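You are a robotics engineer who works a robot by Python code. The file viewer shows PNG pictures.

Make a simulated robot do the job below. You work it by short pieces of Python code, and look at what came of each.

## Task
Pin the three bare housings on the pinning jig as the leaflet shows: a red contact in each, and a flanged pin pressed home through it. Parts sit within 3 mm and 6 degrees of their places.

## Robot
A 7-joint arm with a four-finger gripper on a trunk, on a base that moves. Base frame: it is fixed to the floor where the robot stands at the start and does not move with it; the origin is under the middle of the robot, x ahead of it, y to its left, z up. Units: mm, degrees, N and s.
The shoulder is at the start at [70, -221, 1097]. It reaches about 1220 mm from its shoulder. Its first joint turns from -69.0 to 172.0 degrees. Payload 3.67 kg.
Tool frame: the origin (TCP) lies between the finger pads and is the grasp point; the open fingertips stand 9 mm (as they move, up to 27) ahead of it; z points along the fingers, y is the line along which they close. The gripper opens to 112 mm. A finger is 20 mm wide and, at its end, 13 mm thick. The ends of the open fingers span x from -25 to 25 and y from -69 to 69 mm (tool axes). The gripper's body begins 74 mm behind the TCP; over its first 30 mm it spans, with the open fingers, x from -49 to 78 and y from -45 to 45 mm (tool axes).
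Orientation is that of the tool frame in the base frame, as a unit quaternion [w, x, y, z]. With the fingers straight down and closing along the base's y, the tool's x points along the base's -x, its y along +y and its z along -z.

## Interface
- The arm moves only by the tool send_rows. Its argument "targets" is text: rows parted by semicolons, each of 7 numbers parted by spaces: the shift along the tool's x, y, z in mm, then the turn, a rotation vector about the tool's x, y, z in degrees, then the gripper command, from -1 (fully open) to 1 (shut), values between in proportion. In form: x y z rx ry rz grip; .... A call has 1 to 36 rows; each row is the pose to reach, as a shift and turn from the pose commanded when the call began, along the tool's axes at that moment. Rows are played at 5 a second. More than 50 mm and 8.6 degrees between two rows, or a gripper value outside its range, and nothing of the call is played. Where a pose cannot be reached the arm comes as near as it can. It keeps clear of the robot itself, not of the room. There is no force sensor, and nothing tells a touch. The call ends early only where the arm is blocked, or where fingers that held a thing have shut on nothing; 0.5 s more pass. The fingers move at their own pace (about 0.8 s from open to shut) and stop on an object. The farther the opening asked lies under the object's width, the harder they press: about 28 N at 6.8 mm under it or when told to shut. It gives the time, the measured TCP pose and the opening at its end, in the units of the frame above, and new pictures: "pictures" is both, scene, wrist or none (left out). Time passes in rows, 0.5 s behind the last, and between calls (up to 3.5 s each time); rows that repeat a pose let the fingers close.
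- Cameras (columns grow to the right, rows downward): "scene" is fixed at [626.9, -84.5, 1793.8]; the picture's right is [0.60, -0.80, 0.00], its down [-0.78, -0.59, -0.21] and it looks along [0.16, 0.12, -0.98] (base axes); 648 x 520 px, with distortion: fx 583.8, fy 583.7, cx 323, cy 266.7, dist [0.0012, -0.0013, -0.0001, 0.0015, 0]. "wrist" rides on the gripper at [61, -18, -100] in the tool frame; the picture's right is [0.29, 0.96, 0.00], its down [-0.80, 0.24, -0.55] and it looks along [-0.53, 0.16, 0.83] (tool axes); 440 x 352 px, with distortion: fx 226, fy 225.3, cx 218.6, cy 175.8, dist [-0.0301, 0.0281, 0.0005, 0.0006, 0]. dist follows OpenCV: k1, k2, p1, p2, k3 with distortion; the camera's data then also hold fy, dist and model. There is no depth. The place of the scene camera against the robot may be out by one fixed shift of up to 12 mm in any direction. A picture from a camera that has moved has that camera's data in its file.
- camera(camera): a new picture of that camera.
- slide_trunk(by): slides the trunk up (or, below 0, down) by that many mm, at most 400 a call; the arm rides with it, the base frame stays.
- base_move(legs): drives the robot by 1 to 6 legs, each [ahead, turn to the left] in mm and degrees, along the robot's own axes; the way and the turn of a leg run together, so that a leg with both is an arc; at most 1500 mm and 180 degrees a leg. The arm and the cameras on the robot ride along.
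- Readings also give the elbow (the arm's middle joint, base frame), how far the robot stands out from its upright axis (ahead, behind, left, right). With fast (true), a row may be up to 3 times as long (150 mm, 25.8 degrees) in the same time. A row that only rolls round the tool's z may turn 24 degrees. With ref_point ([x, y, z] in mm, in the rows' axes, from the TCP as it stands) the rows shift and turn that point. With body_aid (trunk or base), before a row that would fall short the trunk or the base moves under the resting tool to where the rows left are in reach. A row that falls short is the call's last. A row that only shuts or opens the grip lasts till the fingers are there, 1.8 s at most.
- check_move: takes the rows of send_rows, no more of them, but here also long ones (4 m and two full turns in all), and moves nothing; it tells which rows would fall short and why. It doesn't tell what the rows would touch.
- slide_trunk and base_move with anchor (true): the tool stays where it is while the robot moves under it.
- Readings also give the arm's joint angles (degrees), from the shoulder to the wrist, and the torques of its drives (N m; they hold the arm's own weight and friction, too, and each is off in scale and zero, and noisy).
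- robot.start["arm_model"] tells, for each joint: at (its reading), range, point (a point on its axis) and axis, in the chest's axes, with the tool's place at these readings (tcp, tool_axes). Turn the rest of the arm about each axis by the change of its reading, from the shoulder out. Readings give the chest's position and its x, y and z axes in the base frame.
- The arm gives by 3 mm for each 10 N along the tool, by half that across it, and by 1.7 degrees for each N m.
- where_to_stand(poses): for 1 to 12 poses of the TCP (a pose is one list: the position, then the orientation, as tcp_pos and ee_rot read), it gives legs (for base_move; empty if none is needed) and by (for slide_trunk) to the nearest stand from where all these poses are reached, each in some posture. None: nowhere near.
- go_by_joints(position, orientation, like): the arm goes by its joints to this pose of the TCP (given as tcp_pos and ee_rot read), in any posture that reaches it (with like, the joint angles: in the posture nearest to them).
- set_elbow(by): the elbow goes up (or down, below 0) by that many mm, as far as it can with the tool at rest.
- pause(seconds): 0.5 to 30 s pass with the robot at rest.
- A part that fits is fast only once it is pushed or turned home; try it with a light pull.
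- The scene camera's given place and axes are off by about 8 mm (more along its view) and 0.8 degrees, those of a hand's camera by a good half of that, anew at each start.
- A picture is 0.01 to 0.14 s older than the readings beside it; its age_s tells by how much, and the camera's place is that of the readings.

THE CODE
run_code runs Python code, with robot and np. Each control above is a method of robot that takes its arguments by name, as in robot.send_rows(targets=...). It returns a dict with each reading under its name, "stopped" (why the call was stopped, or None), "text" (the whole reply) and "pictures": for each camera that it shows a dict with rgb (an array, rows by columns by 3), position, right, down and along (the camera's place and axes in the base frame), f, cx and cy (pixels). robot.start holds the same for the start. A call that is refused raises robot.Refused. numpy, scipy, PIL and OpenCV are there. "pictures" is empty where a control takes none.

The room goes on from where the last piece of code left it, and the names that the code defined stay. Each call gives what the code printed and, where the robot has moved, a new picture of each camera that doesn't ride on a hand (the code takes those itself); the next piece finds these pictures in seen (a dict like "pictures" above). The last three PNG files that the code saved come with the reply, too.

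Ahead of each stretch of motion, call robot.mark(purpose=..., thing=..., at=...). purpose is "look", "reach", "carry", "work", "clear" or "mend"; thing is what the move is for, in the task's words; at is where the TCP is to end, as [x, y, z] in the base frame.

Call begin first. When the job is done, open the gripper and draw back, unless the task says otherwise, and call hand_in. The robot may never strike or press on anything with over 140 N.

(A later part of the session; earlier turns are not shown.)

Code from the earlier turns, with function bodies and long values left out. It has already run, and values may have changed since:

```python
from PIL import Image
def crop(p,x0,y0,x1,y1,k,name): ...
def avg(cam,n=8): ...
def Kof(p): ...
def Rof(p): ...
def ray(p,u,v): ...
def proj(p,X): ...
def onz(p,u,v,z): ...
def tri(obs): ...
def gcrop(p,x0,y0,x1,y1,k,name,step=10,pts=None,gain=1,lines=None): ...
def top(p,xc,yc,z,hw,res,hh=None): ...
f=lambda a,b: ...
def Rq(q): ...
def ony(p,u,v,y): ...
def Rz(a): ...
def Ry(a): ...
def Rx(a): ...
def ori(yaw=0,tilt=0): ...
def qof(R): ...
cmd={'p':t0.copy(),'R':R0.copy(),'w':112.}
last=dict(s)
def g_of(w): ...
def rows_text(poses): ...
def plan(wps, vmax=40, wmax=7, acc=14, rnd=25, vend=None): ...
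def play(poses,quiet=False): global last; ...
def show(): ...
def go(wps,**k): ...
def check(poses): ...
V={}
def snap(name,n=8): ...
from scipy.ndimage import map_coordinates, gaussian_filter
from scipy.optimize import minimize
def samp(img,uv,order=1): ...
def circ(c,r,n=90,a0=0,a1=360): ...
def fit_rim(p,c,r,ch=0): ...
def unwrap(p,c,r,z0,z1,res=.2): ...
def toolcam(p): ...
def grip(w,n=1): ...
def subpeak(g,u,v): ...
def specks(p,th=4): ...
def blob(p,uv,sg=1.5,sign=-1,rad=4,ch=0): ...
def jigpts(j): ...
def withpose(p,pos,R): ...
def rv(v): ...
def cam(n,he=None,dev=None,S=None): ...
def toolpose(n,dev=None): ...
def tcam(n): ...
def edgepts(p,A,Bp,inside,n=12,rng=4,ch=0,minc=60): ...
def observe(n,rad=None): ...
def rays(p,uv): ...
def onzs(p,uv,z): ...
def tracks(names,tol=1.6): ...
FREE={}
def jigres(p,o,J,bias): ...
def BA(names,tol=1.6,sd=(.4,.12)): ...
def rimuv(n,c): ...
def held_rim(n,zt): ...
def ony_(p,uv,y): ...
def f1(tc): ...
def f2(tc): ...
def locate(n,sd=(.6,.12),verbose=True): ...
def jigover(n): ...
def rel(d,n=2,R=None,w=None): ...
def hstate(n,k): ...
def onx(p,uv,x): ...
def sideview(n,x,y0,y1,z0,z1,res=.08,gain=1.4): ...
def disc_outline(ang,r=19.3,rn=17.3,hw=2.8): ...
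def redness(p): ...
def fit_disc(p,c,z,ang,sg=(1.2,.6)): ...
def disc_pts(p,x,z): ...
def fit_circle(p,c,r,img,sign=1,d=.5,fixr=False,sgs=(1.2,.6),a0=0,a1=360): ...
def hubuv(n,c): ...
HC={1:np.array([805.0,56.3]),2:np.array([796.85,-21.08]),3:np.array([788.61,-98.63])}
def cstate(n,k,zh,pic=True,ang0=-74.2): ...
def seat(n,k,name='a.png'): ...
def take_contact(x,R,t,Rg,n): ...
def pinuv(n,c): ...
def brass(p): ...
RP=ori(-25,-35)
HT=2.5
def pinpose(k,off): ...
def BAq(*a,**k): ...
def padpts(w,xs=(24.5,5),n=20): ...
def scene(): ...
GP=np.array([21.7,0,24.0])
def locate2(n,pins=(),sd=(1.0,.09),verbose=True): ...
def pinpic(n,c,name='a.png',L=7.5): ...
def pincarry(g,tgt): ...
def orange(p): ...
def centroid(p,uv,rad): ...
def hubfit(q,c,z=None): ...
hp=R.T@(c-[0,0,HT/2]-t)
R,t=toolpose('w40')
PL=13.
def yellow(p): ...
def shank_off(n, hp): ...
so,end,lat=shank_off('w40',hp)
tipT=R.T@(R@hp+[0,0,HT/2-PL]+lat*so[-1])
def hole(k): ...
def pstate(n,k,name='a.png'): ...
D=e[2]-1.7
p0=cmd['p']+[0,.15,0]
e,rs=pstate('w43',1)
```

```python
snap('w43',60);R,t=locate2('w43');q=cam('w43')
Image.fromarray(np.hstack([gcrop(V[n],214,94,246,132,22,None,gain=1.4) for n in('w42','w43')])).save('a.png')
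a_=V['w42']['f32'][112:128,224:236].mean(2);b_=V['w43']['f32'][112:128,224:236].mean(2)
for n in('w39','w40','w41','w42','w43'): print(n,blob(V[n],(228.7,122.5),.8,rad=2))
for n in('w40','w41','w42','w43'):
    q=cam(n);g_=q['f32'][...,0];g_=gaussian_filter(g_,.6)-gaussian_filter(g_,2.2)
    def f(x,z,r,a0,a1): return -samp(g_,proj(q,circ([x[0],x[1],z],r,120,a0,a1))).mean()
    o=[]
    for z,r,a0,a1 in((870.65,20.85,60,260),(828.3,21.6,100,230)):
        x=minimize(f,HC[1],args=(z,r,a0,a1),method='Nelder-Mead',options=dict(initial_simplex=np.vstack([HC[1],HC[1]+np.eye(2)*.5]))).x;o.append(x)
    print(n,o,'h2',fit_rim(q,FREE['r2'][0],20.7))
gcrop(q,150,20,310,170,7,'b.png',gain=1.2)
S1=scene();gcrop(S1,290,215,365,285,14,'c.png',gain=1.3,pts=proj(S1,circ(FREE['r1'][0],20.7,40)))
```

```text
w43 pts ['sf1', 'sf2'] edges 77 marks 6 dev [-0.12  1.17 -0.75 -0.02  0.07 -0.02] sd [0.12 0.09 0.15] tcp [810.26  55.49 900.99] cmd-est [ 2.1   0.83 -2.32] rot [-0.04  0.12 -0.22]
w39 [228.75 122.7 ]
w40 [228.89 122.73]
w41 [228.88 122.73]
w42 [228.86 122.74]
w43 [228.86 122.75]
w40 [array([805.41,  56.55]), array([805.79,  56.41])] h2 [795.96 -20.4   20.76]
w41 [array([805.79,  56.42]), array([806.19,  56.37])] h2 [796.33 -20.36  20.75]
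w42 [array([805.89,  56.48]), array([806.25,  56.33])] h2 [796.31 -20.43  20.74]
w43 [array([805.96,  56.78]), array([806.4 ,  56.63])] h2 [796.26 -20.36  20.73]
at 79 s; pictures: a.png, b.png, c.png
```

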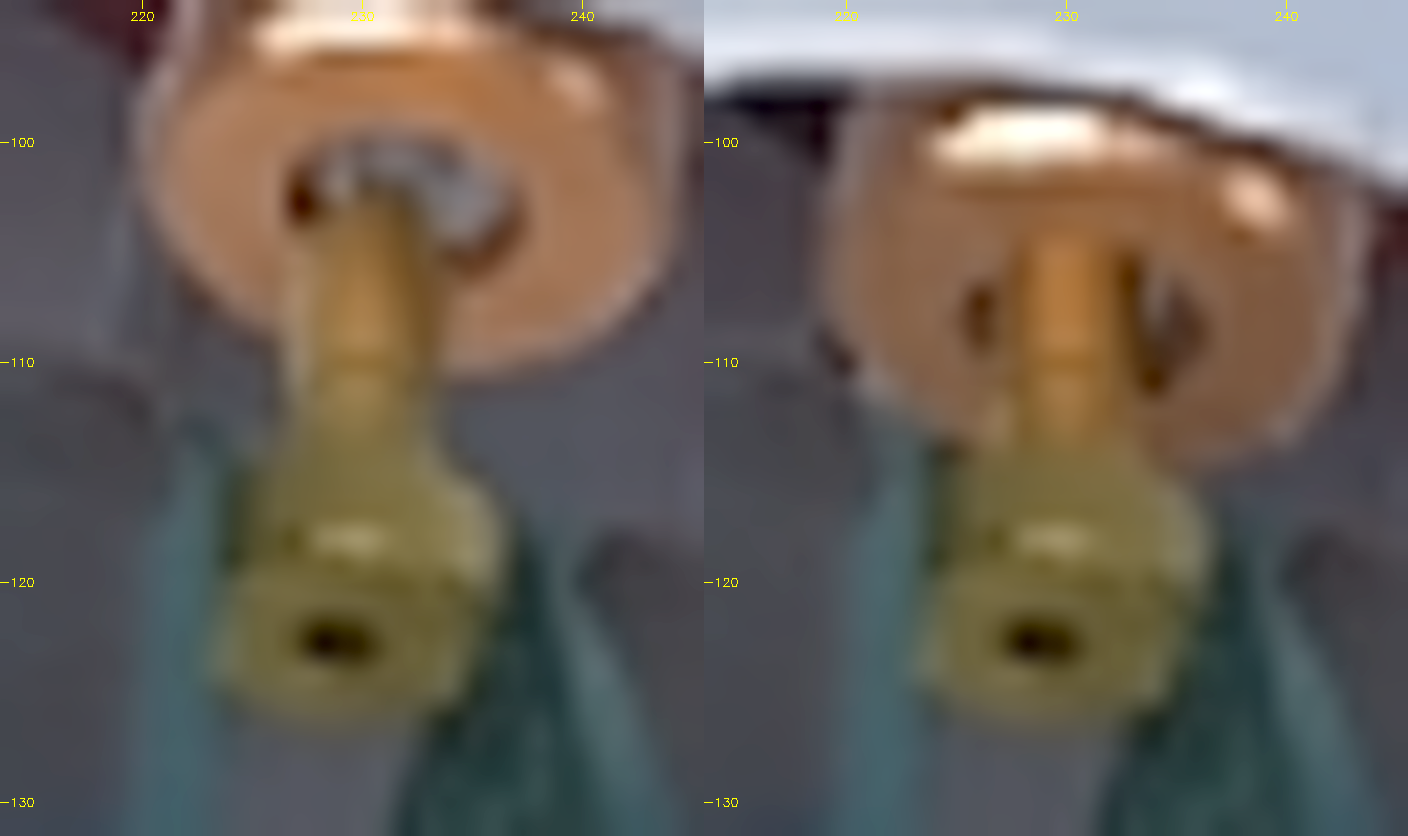

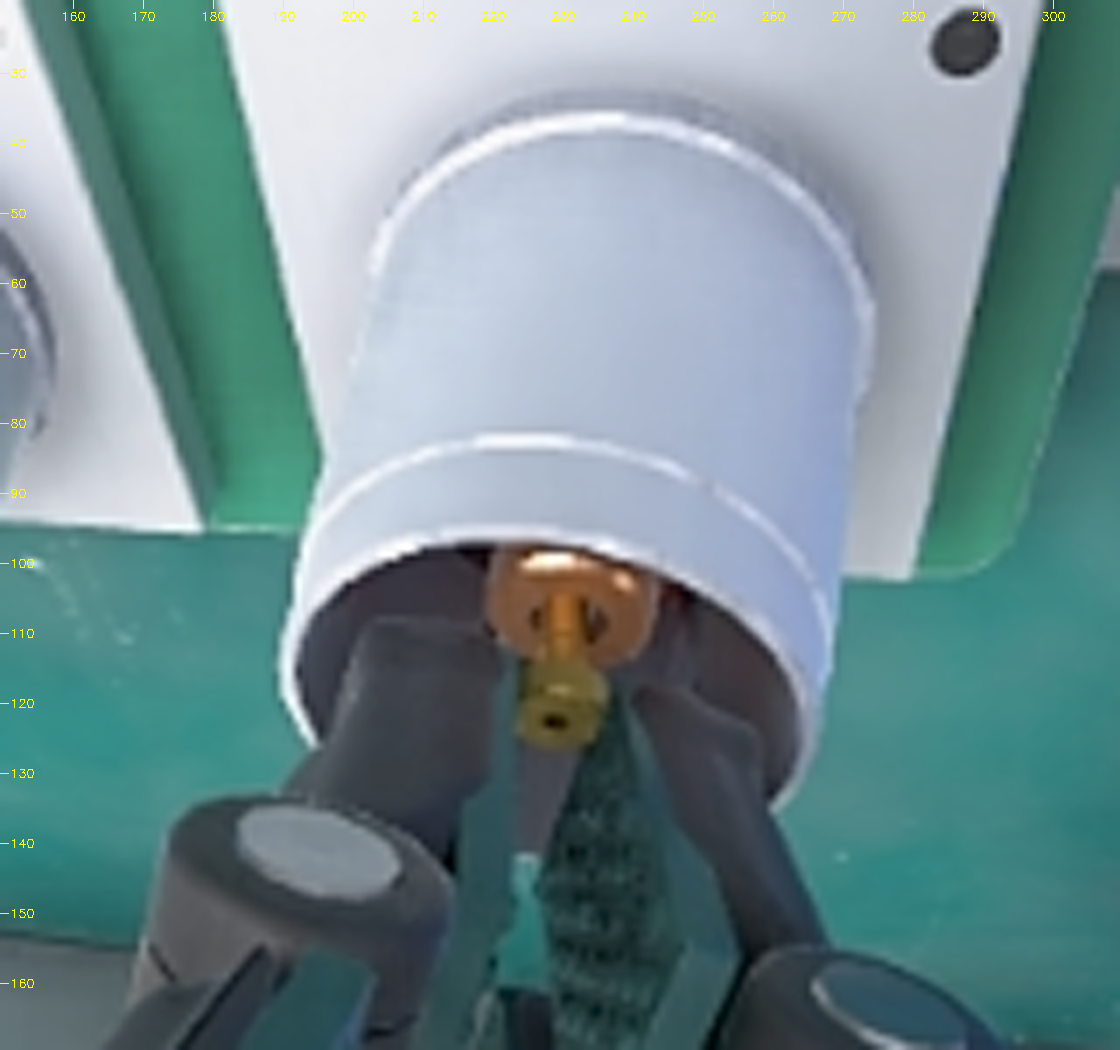

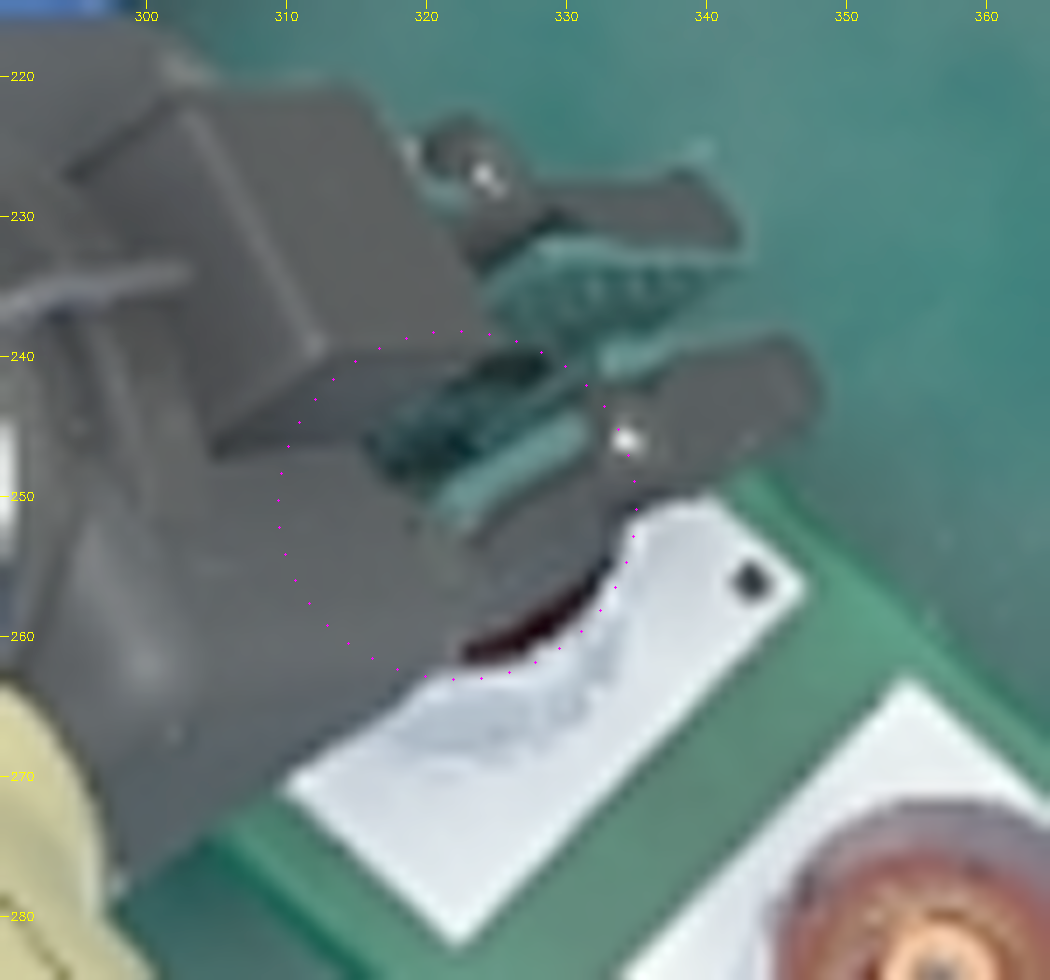

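```python
robot.mark(purpose='work',thing='first flanged pin',at=list(cmd['p']))
play(rel(-.7*RP[:,1],2))
e,rs=pstate('w44',1);print(blob(V['w44'],(228.7,122.5),.8,rad=2))
```

```text
t 79.3 tcp [812.5, 54.7, 900.8] err [ 0.43 -0.99  2.12] rot err [ 0.05  0.27 -0.33] w 7.9
   q [117.4, 9.8, 54.4, 98.5, 79.2, 69.0, -65.4] tq [41.17, 7.26, 10.0, -9.92, -0.45, -0.15, -0.1] elbow [538.3, -279.6, 1315.2] chest [0.1, 0.9, 1096.8]
w44 pts ['sf1', 'sf2'] edges 77 marks 6 dev [-0.11  1.17 -0.76 -0.03  0.08 -0.02] sd [0.13 0.09 0.15] tcp [810.27  55.5  900.99] cmd-est [ 1.8   0.19 -2.31] rot [-0.05  0.13 -0.21]
tip-hole [ 0.07  0.09 -2.29] rim shift [0.48 0.26] 20.9 corner-rim [ 0.3  1.  -5.5]
[228.89 122.74]
at 79 s; pictures: scene, a.png
```

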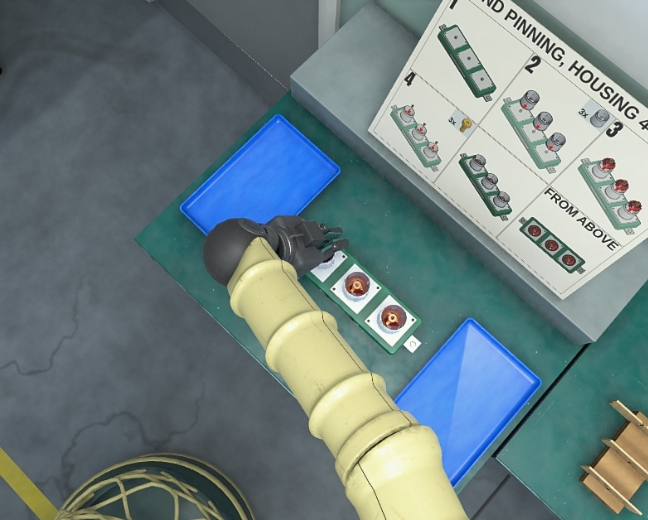

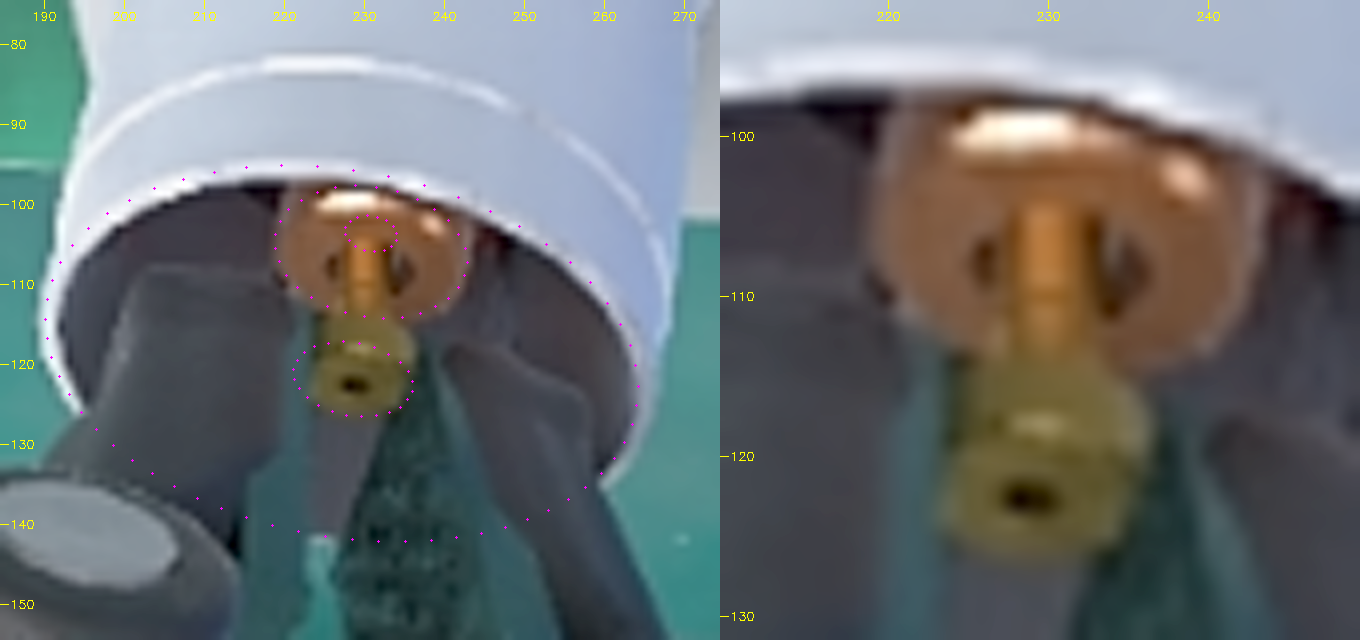

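```python
al=Rz(-25)@[1.,0,0]
play(rel(np.array([0,0,-3])+al*1.0+.3*RP[:,1],2))
e,rs=pstate('w45',1);print(blob(V['w45'],(228.7,122.5),.8,rad=2))
```

```text
t 80.0 tcp [811.0, 54.9, 898.8] err [-2.1  -0.64  3.12] rot err [ 0.22  0.01 -0.25] w 7.9
   q [117.3, 9.8, 54.2, 98.5, 79.0, 68.9, -65.1] tq [38.83, 5.91, 8.03, -8.09, -0.06, -0.4, -0.09] elbow [541.8, -279.9, 1316.7] chest [-1.2, -1.3, 1097.6]
w45 pts ['sf1', 'sf2'] edges 78 marks 7 dev [ 0.25 -0.49  0.33 -0.11 -0.    0.06] sd [0.11 0.1  0.14] tcp [810.16  55.43 899.13] cmd-est [ 2.95  0.11 -3.46] rot [ 0.02  0.09 -0.21]
tip-hole [-0.01  0.06 -4.15] rim shift [0.48 0.23] 20.87 corner-rim [ 0.2  1.  -7.4]
[228.89 122.75]
at 80 s; pictures: scene, a.png
```

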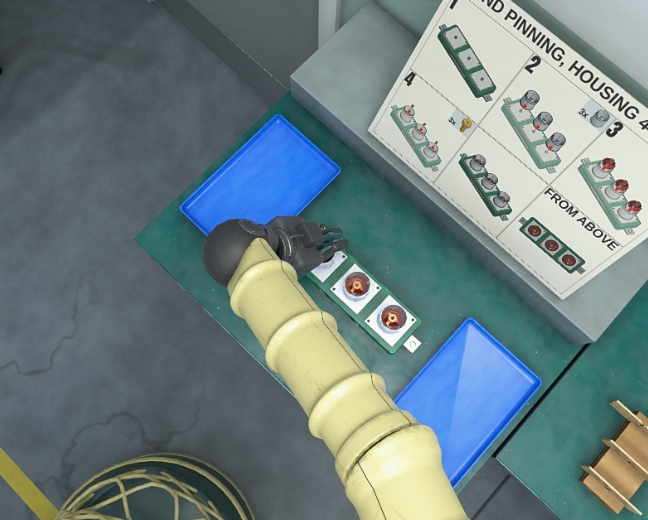

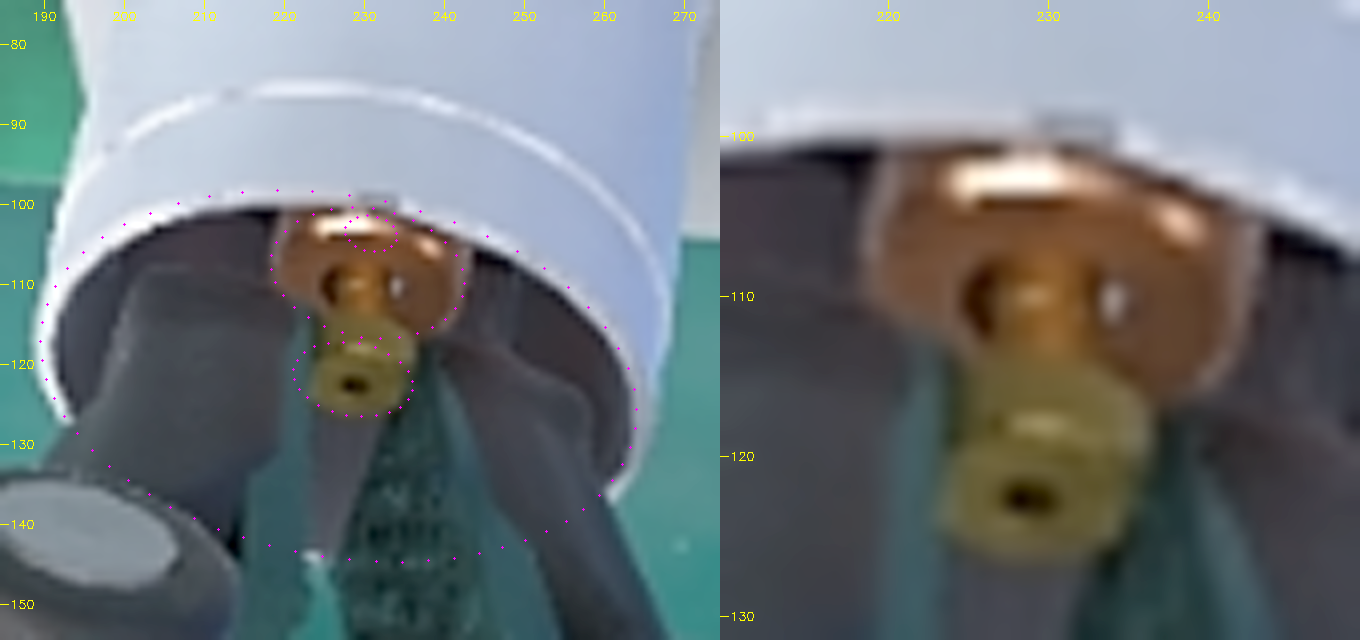

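```python
p0=cmd['p']+[0,0,3.2]-al*1.1
p1=p0-.55*RP[:,1]
play([(p0,RP,0),(p0,RP,0),(p1,RP,12.2),(p1,RP,12.2),(p1,RP,12.2),(p1+[0,0,3],RP,12.2),(p1+[0,0,7.5],RP,12.2)])
CN=np.array([24.5,0,26.6])
def headz(n,k,name='a.png',z0=None):
    q=cam(n);r0=FREE['r%d'%k][0];rr=fit_rim(q,r0,20.7);c=np.r_[rr[:2],FREE['u%d'%k][0][2]+.3]
    g_=q['f32'][...,0]+q['f32'][...,1];g_=gaussian_filter(g_,.7)-gaussian_filter(g_,1.8)
    best=min((samp(g_,proj(q,c+[0,0,z]+lat*s_))[0],z,s_) for z in np.arange(1 if z0 is None else z0-2,12 if z0 is None else z0+2,.1) for s_ in np.arange(-1,1.01,.1))
    R,t=toolpose(n);print('rim',rr,'head over hub',np.round(best,2),'corner-hub',t+R@CN-c)
    pts=[proj(q,circ(c+[0,0,best[1]-.5],4.2,24)),proj(q,circ(c-[0,0,.3],7,30)),proj(q,circ([*rr[:2],r0[2]],20.7,60))]
    if name: Image.fromarray(np.hstack([gcrop(q,185,75,275,155,8,None,gain=1.3,pts=np.vstack(pts)),gcrop(q,210,92,250,132,16,None,gain=1.3)])).save(name)
    return c,best[1]-.5,t+R@CN-c
snap('w46',20);R,t=locate2('w46');c,hz,cc=headz('w46',1,z0=9)
```

```text
t 81.9 tcp [810.8, 54.2, 906.0] err [-1.07 -1.31 -0.38] rot err [ 0.17  0.14 -0.39] w 11.7
   q [117.9, 10.0, 54.5, 98.7, 79.6, 69.1, -65.6] tq [44.42, 8.0, 10.67, -10.89, -0.87, -0.02, -0.12] elbow [536.1, -283.7, 1321.3] chest [-0.7, -1.3, 1097.5]
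w46 pts ['sf1', 'sf2'] edges 80 marks 8 dev [-0.23 -0.69 -1.22 -0.05  0.08 -0.02] sd [0.12 0.1  0.14] tcp [809.5   54.68 906.19] cmd-est [2.37 0.83 0.18] rot [-0.02  0.19 -0.22]
rim [806.15  56.41  20.87] head over hub [-78.02   8.5    1.  ] corner-hub [-1.11  0.31 10.68]
at 82 s; pictures: scene, a.png
```

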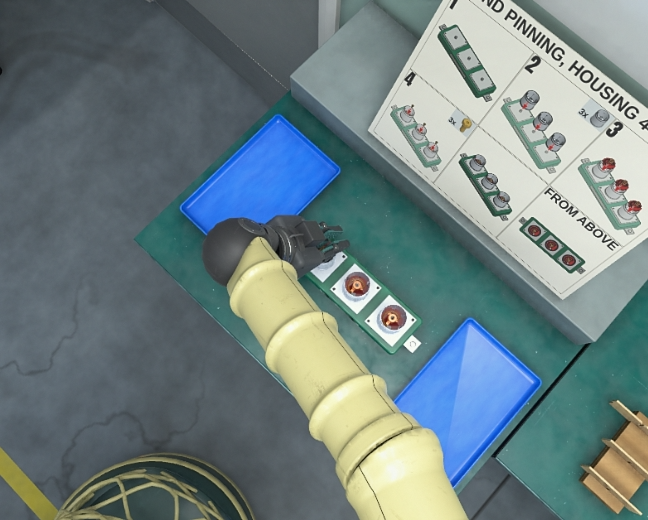

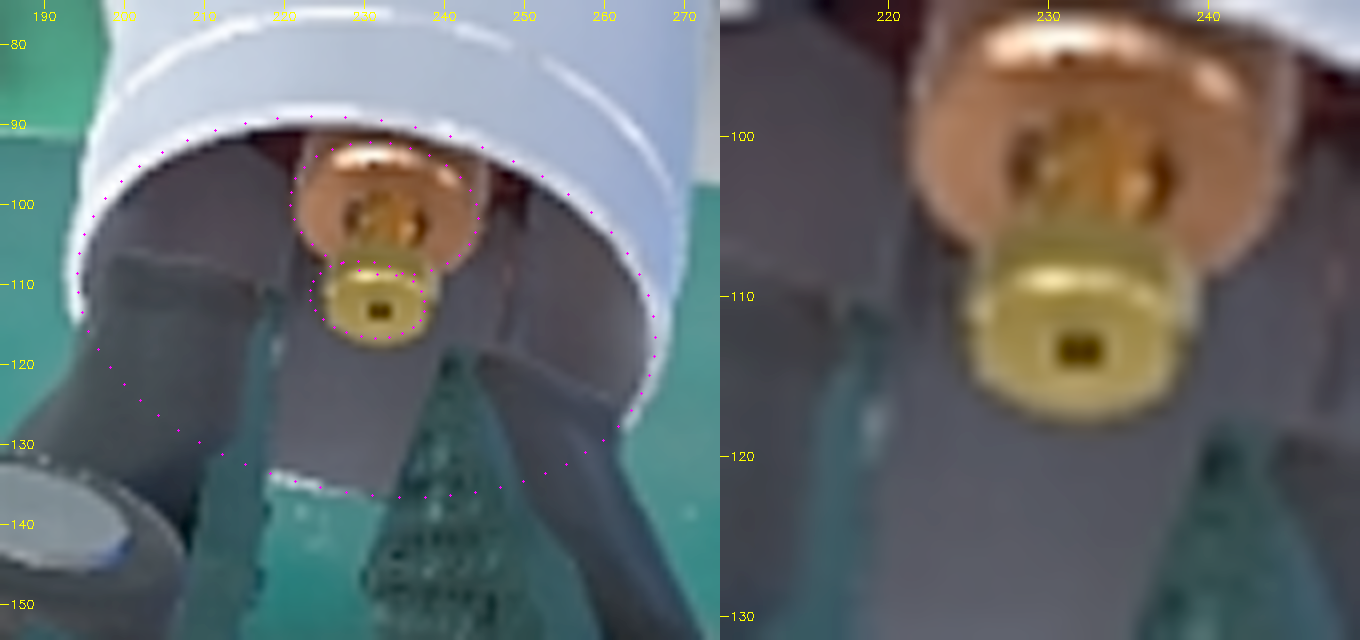

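```python
p0=cmd['p']+[.9,.4,0]
rows=[(cmd['p'],RP,0),(p0+[0,0,-1],RP,0)]
for d,f in((3,.3),(5.5,2.5),(8,3.5),(10.5,4.2),(13,5.3)): rows.append((p0+[0,0,-d]+al*.3*f,RP,0))
play(rows)
snap('w47',20);R,t=locate2('w47');c,hz,cc=headz('w47',1,z0=4)
```

```text
t 83.9 tcp [811.7, 54.6, 899.0] err [-2.51 -0.64  5.62] rot err [ 0.13  0.14 -0.29] w 0.0
   q [117.3, 9.7, 54.2, 98.3, 79.1, 68.8, -65.3] tq [37.34, 5.62, 8.08, -10.49, -0.4, -0.64, 0.13] elbow [541.4, -279.9, 1313.6] chest [-1.5, -1.4, 1097.5]
w47 pts ['sf1', 'sf2'] edges 78 marks 7 dev [-0.48 -0.3  -0.01 -0.    0.05  0.02] sd [0.11 0.09 0.13] tcp [810.37  55.55 898.24] cmd-est [ 3.85 -0.32 -4.87] rot [-0.01  0.16 -0.17]
rim [806.09  56.44  20.9 ] head over hub [-51.71   2.     0.9 ] corner-hub [-0.18  1.16  2.73]
at 84 s; pictures: scene, a.png
```

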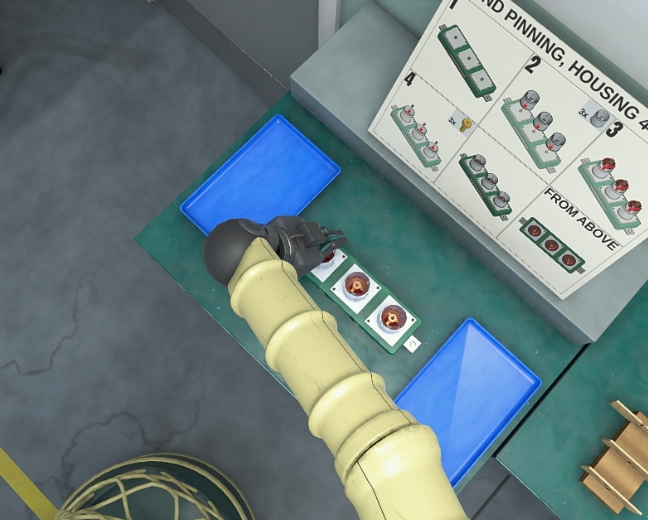

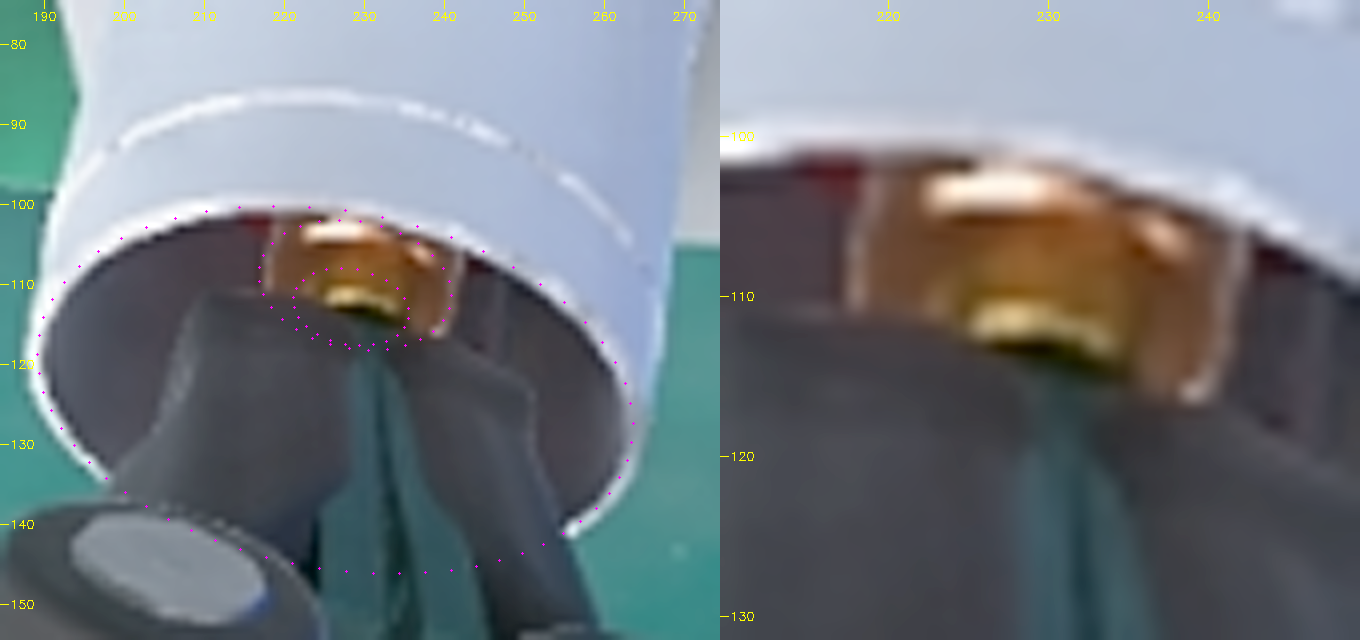

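```python
play(rel(np.array([0,0,-4.5])+al*1.3-.2*RP[:,1],2))
snap('w48',20);R,t=locate2('w48');c,hz,cc=headz('w48',1,z0=4)
```

```text
t 84.5 tcp [811.6, 54.4, 898.7] err [-3.71 -0.11  9.82] rot err [ 0.27  0.26 -0.24] w 0.0
   q [117.2, 9.8, 54.1, 98.2, 79.2, 68.6, -65.4] tq [30.89, 4.64, 3.26, -8.2, -0.01, -1.3, 0.02] elbow [540.3, -279.3, 1313.3] chest [-0.8, -0.1, 1097.4]
w48 pts ['sf1', 'sf2'] edges 77 marks 7 dev [-0.34 -0.29 -0.08 -0.05  0.1  -0.02] sd [0.12 0.09 0.14] tcp [810.36  55.32 897.88] cmd-est [ 4.95 -0.81 -9.  ] rot [ 0.05  0.29 -0.17]
rim [806.14  56.43  20.9 ] head over hub [-43.67   2.     0.2 ] corner-hub [-0.31  0.96  2.37]
at 85 s; pictures: scene, a.png
```

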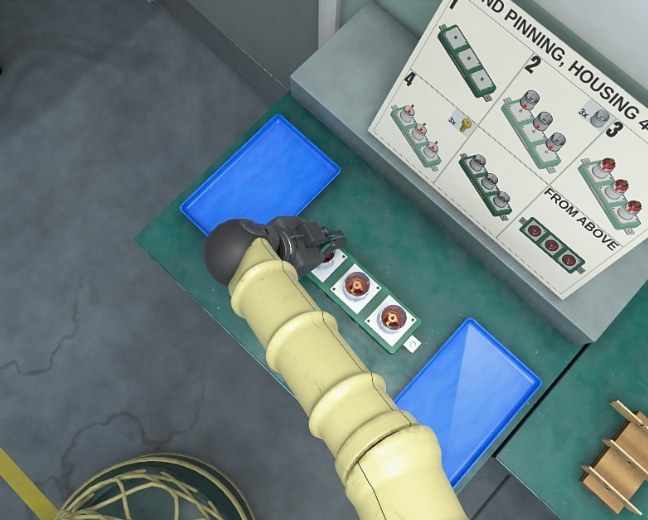

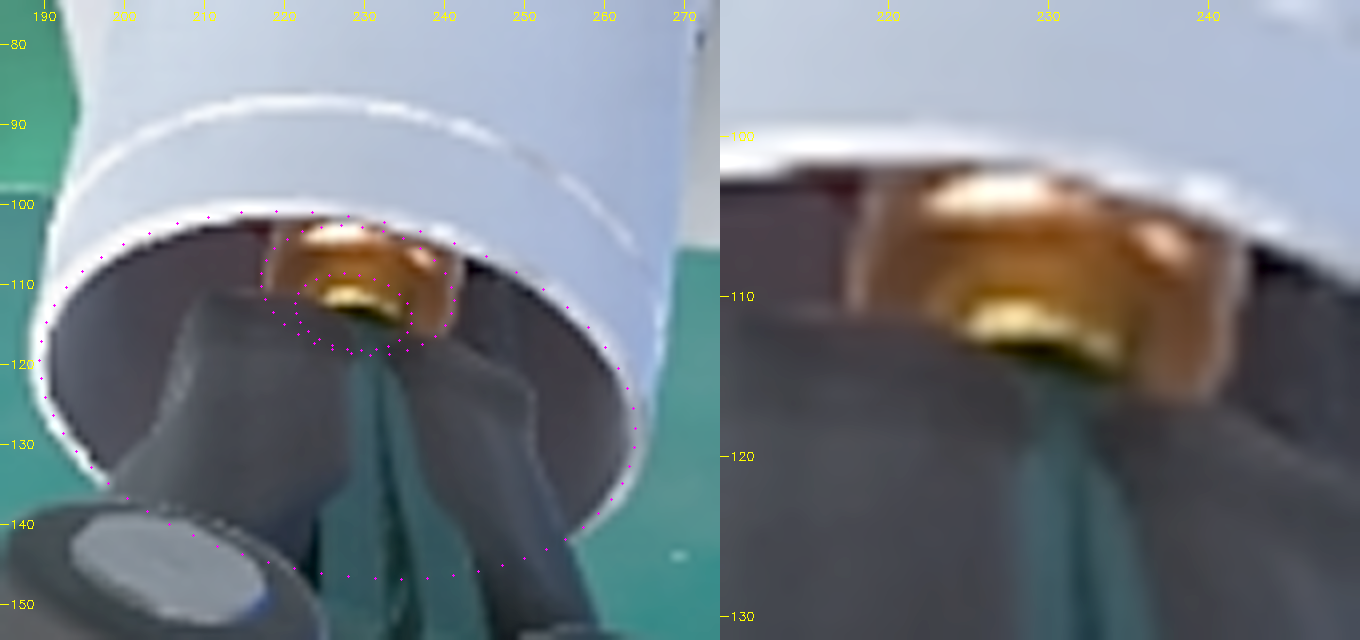

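```python
play(rel(np.array([0,0,-4.5])+al*1.3,2))
snap('w49',20);R,t=locate2('w49');c,hz,cc=headz('w49',1,z0=4)
```

```text
t 85.1 tcp [811.7, 54.3, 898.5] err [-4.79  0.34 14.12] rot err [ 0.34  0.58 -0.26] w 0.0
   q [117.0, 9.8, 54.2, 98.0, 79.5, 68.6, -65.8] tq [26.88, 5.86, 2.59, -10.07, -0.41, -1.98, -0.07] elbow [542.1, -280.1, 1314.3] chest [-3.1, -0.7, 1096.4]
w49 pts ['sf1', 'sf2'] edges 78 marks 7 dev [ 0.49  0.61 -0.9   0.    0.02  0.02] sd [0.11 0.09 0.14] tcp [810.39  55.26 897.79] cmd-est [  6.1   -1.31 -13.41] rot [ 0.09  0.46 -0.11]
rim [806.11  56.48  20.91] head over hub [-37.28   2.     0.2 ] corner-hub [-0.37  0.88  2.3 ]
at 85 s; pictures: scene, a.png
```

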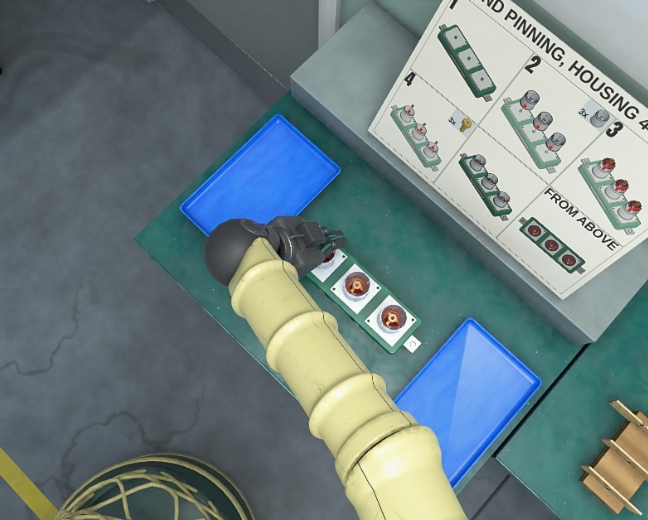

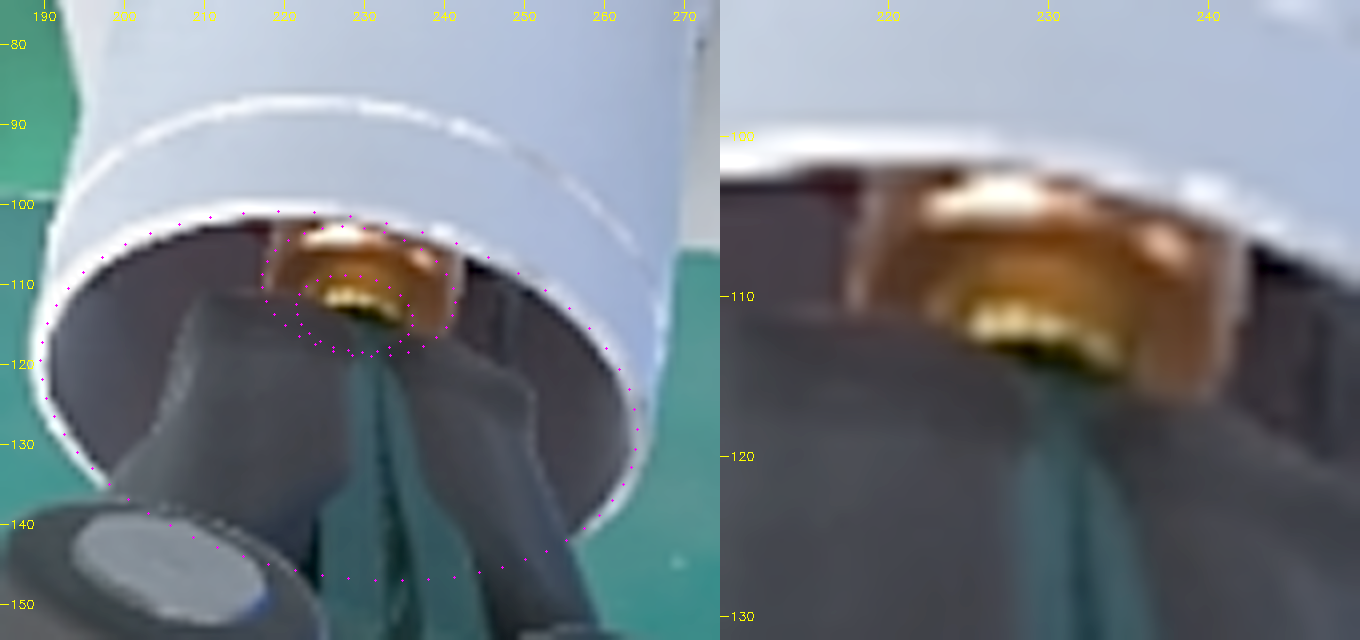

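```python
def unload(k,n,defl):
    p0=cmd['p']+[0,0,defl]-al*.3*defl
    play(rel(p0-cmd['p'],2)+[(p0+[0,0,9],RP,0),(p0+[0,0,16],RP,16)])
    snap(n,20);locate2(n);return headz(n,k,z0=3.5)
robot.mark(purpose='clear',thing='first flanged pin',at=list(cmd['p']+[-4,2,29]))
unload(1,'w50',13.3)
```

```text
t 86.4 tcp [813.2, 55.8, 913.0] err [ 0.33  0.16 -0.68] rot err [ 0.16  0.25 -0.29] w 15.9
   q [118.0, 10.3, 55.1, 98.3, 80.1, 69.6, -66.6] tq [44.84, 7.13, 10.92, -12.95, -1.04, 0.2, -0.02] elbow [534.6, -284.3, 1320.6] chest [1.2, 0.7, 1097.3]
w50 pts [] edges 51 marks 7 dev [ 0.64  0.08 -1.6  -0.03  0.03  0.01] sd [0.31 0.13 0.17] tcp [811.54  55.33 913.88] cmd-est [ 1.33  0.32 -0.2 ] rot [ 0.03  0.31 -0.16]
rim [805.99  56.58  20.87] head over hub [-119.69    3.2    -0.1 ] corner-hub [ 1.    0.82 18.38]
at 86 s; pictures: scene, a.png
```

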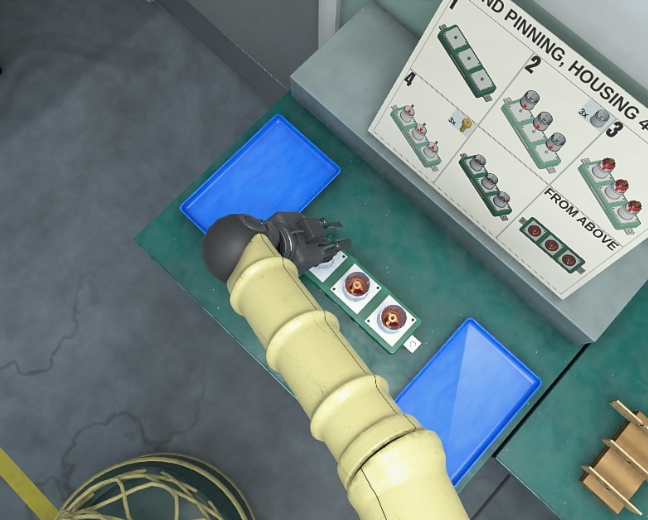

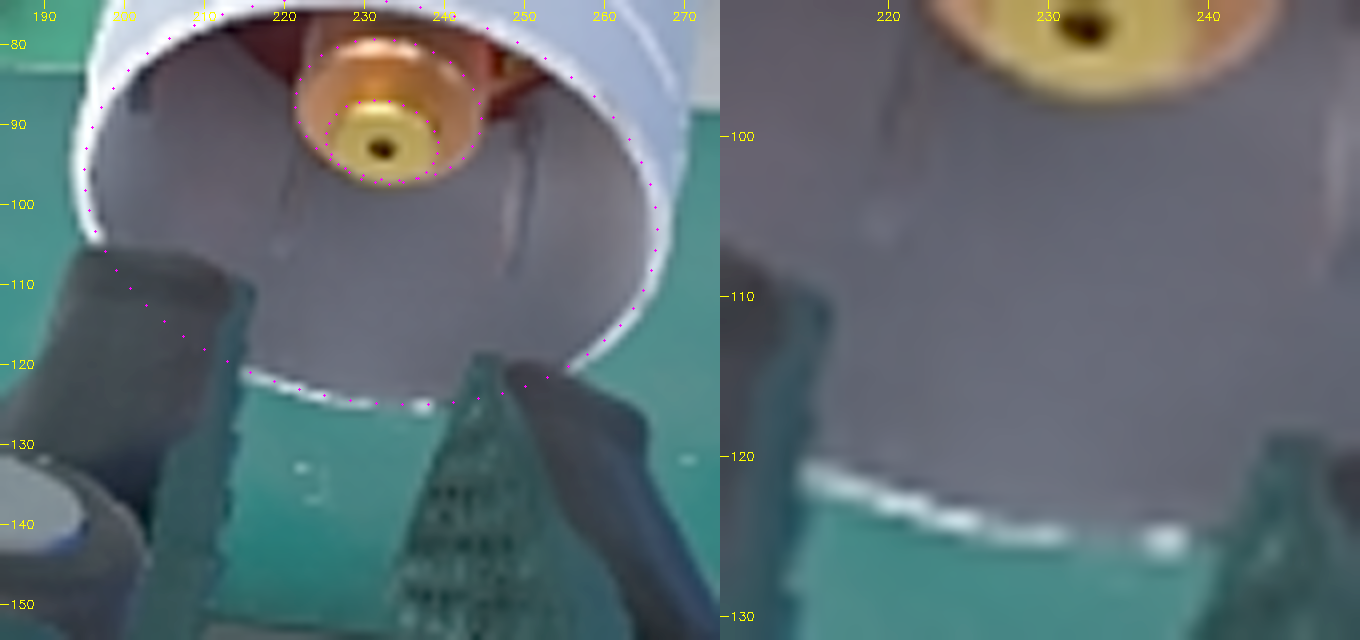

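```python
def to_pin(k,n1,n2,left):
    c=FREE['p%d'%k][0];pre=pinpose(k,np.array([2.5,-.3,9]))
    robot.mark(purpose='reach',thing=['','first','second','third'][k]+' flanged pin',at=list(pre-[0,0,9]))
    a=cmd['p'].copy()
    go([(a*.93+pre*.07+[0,0,13],RP,18),(a*.45+pre*.55+[0,0,32],RP,18),(pre+[0,0,14],RP,18),(pre,RP,18)],rnd=25,vend=7)
    snap(n1,12);R,t=locate2(n1,left);d=c-[0,0,HT/2]-R@GP-t;print('need',d)
    q=cam(n1);x=fit_circle(q,c,4,q['f32'][...,1])
    if np.linalg.norm(x[:2]-c[:2])>.7 or abs(x[2]-3.95)>.3: print('pin not where expected',x);pinpic(n1,c);return
    g=cmd['p']+d
    play([(g-[0,0,d[2]*f],RP,15) for f in(.7,.25,0)])
    snap(n2,12);R,t=locate2(n2,left);d=c-[0,0,HT/2]-R@GP-t;print('pin in tool',R.T@(c-[0,0,HT/2]-t),'need',d)
    pinpic(n2,c);return d
d=to_pin(2,'w51','w52',(2,3))
```

```text
t 88.6 tcp [672.7, -10.3, 866.2] err [-0.97 -1.39  1.5 ] rot err [ 0.03  0.17 -0.32] w 18.9
   q [120.7, 16.0, 51.3, 120.9, 71.6, 71.4, -48.9] tq [38.72, 6.44, 10.91, -9.0, -1.1, 0.16, -0.38] elbow [515.7, -335.7, 1339.5] chest [-1.0, 0.2, 1096.8]
w51 pts ['sf1'] edges 44 marks 16 dev [-0.63  0.94 -0.57 -0.03  0.02  0.06] sd [0.08 0.08 0.08] tcp [671.32  -9.55 865.27] cmd-est [ 2.35  0.64 -0.57] rot [-0.22 -0.04 -0.19]
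need [-0.17  1.05 -9.56]
t 89.5 tcp [672.8, -8.7, 854.9] err [-0.7  -0.84 -0.25] rot err [ 0.03  0.17 -0.32] w 14.9
   q [120.0, 15.5, 50.9, 120.7, 70.8, 71.2, -48.2] tq [39.73, 4.16, 9.55, -8.09, -0.91, 0.29, 0.01] elbow [520.5, -332.6, 1331.6] chest [-1.0, 0.1, 1096.8]
w52 pts ['sf1'] edges 42 marks 15 dev [-1.25  1.24 -0.53 -0.08 -0.11 -0.  ] sd [0.08 0.07 0.08] tcp [671.02  -7.99 855.24] cmd-est [ 2.48  0.13 -0.09] rot [-0.23 -0.03 -0.18]
pin in tool [21.16 -0.4  23.81] need [ 0.13 -0.5   0.47]
at 90 s; pictures: scene, a.png
```

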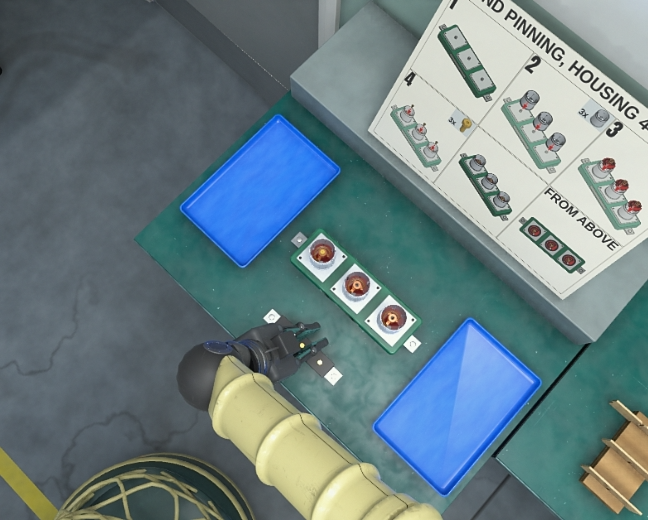

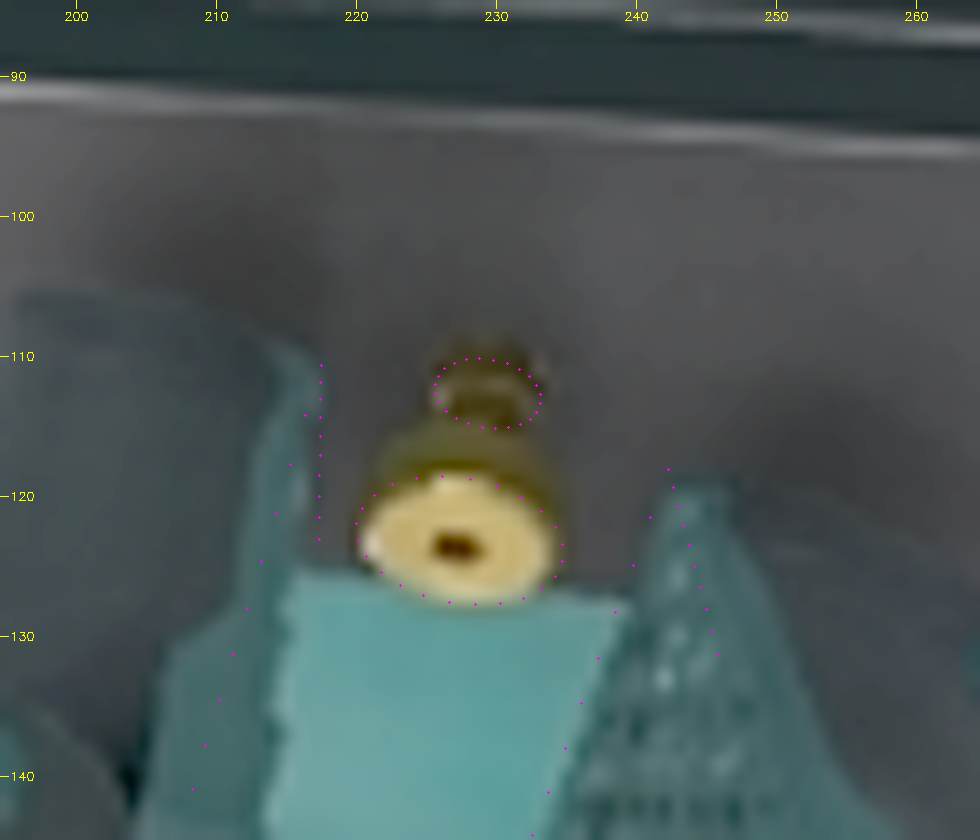

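```python
def take_pin(k,d,n1,n2,left):
    global hp,tipT
    c=FREE['p%d'%k][0];g=cmd['p']+d
    play([(g,RP,15),(g,RP,0)])
    snap(n1,12);R,t=locate2(n1,left);hp=R.T@(c-[0,0,HT/2]-t);print('pin in tool',hp);hp[1]=0
    if not 7<last['grip_width']<9.2: pinpic(n1,c);return
    tgt=hole(k)+[0,0,PL-HT/2+10]-RP@hp+[2.2,1,0]
    robot.mark(purpose='carry',thing=['','first','second','third'][k]+' flanged pin',at=list(tgt-[0,0,14]))
    play(pincarry(g,tgt+[0,0,3])+[(tgt,RP,0)])
    snap(n2,24);R,t=locate2(n2);so,end,lat=shank_off(n2,hp);print('shank',so,end,blob(V[n1],(228.7,123),.8,rad=3),blob(V[n2],(228.7,123),.8,rad=3))
    tipT=R.T@(R@hp+[0,0,HT/2-PL]+lat*so[-2]*1.1)
    e,rs=pstate(n2,k);q=cam(n2);print('hub',hubfit(q,hole(k),hole(k)[2]-.3),FREE['u%d'%k][0])
    return e,rs
e,rs=take_pin(2,np.array([-.1,-.35,.6]),'w53','w54',(3,))
```

```text
t 90.2 tcp [673.1, -8.3, 856.8] err [-0.3  -0.09  1.05] rot err [ 0.03  0.17 -0.32] w 7.9
   q [120.0, 15.6, 50.9, 120.7, 70.9, 71.2, -48.3] tq [39.11, 6.25, 10.48, -7.8, -0.98, 0.51, -0.27] elbow [521.6, -337.2, 1332.5] chest [-1.0, 0.1, 1096.8]
w53 pts ['sf1'] edges 41 marks 13 dev [ 0.17 -0.48  0.8  -0.09 -0.03  0.03] sd [0.08 0.11 0.09] tcp [671.44  -8.07 856.21] cmd-est [ 1.96 -0.14 -0.46] rot [-0.22  0.01 -0.18]
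pin in tool [22.03 -0.51 24.38]
t 93.0 tcp [800.3, -23.0, 913.9] err [-1.84 -1.81 -0.4 ] rot err [ 0.03  0.17 -0.32] w 7.9
   q [120.5, 17.5, 51.9, 105.3, 76.9, 67.7, -66.3] tq [42.6, 6.12, 11.75, -9.86, -0.92, 0.33, -0.29] elbow [514.1, -354.2, 1333.6] chest [-0.8, 0.0, 1096.9]
w54 pts ['sb1', 'sf2', 'sf3'] edges 89 marks 9 dev [-0.71  0.93  0.25 -0.01  0.01 -0.05] sd [0.1  0.1  0.11] tcp [798.78 -22.78 913.25] cmd-est [3.36 1.59 1.05] rot [-0.14  0.06 -0.21]
shank [-0.16 -0.26 -0.31 -0.34] 13.399999999999984 [228.69 122.9 ] [228.53 122.83]
w54 pts ['sb1', 'sf2', 'sf3'] edges 89 marks 9 dev [-0.71  0.93  0.25 -0.01  0.01 -0.05] sd [0.1  0.1  0.11] tcp [798.78 -22.78 913.25] cmd-est [3.36 1.59 1.05] rot [-0.14  0.06 -0.21]
tip-hole [-1.28 -0.99  8.95] rim shift [ 0.52 -0.02] 20.87 corner-rim [-1.6 -0.4  6.5]
hub [796.61 -20.43 859.64] [796.47 -20.49 859.64]
at 93 s; pictures: scene, a.png
```

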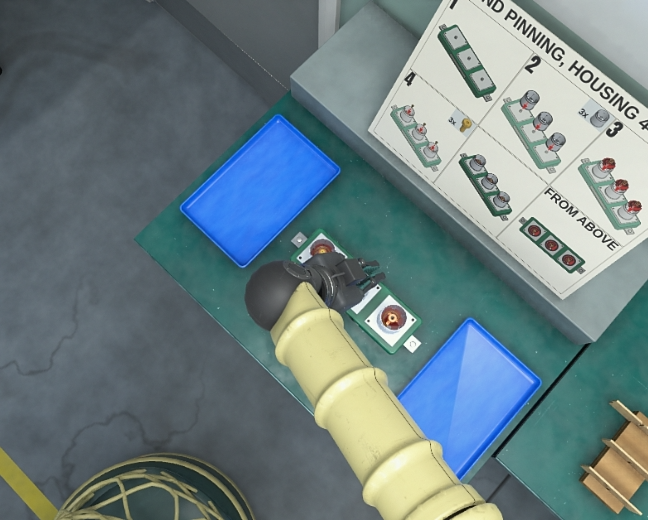

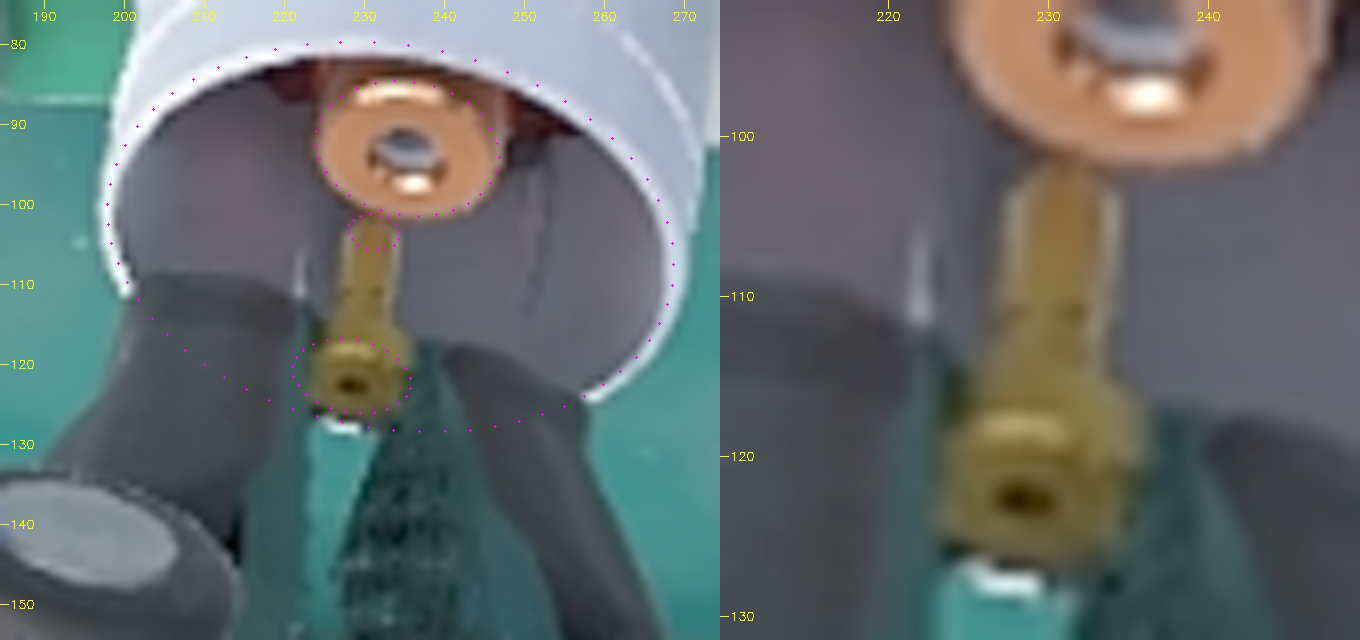

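```python
p0=cmd['p']+[.3,.45,0];D=e[2]-1.3+.7
play([(p0+[0,0,-D*f],RP,0) for f in(.3,.75,1)])
e,rs=pstate('w55',2)
```

```text
t 94.0 tcp [801.6, -22.0, 905.6] err [-0.84 -1.26 -0.35] rot err [-0.01  0.17 -0.21] w 7.9
   q [119.9, 17.2, 51.6, 105.1, 76.4, 67.4, -65.8] tq [43.45, 7.43, 11.49, -11.61, -0.84, 0.15, -0.05] elbow [520.6, -346.6, 1330.7] chest [-1.0, 0.1, 1096.9]
w55 pts ['sb1', 'sf2', 'sf3'] edges 93 marks 8 dev [ 0.07 -0.11 -0.06 -0.03  0.08 -0.05] sd [0.1  0.09 0.11] tcp [799.66 -21.43 904.84] cmd-est [2.78 0.7  1.11] rot [-0.2   0.14 -0.2 ]
tip-hole [-0.46  0.31  0.55] rim shift [ 0.59 -0.08] 20.88 corner-rim [-0.8  0.9 -1.9]
at 94 s; pictures: scene, a.png
```

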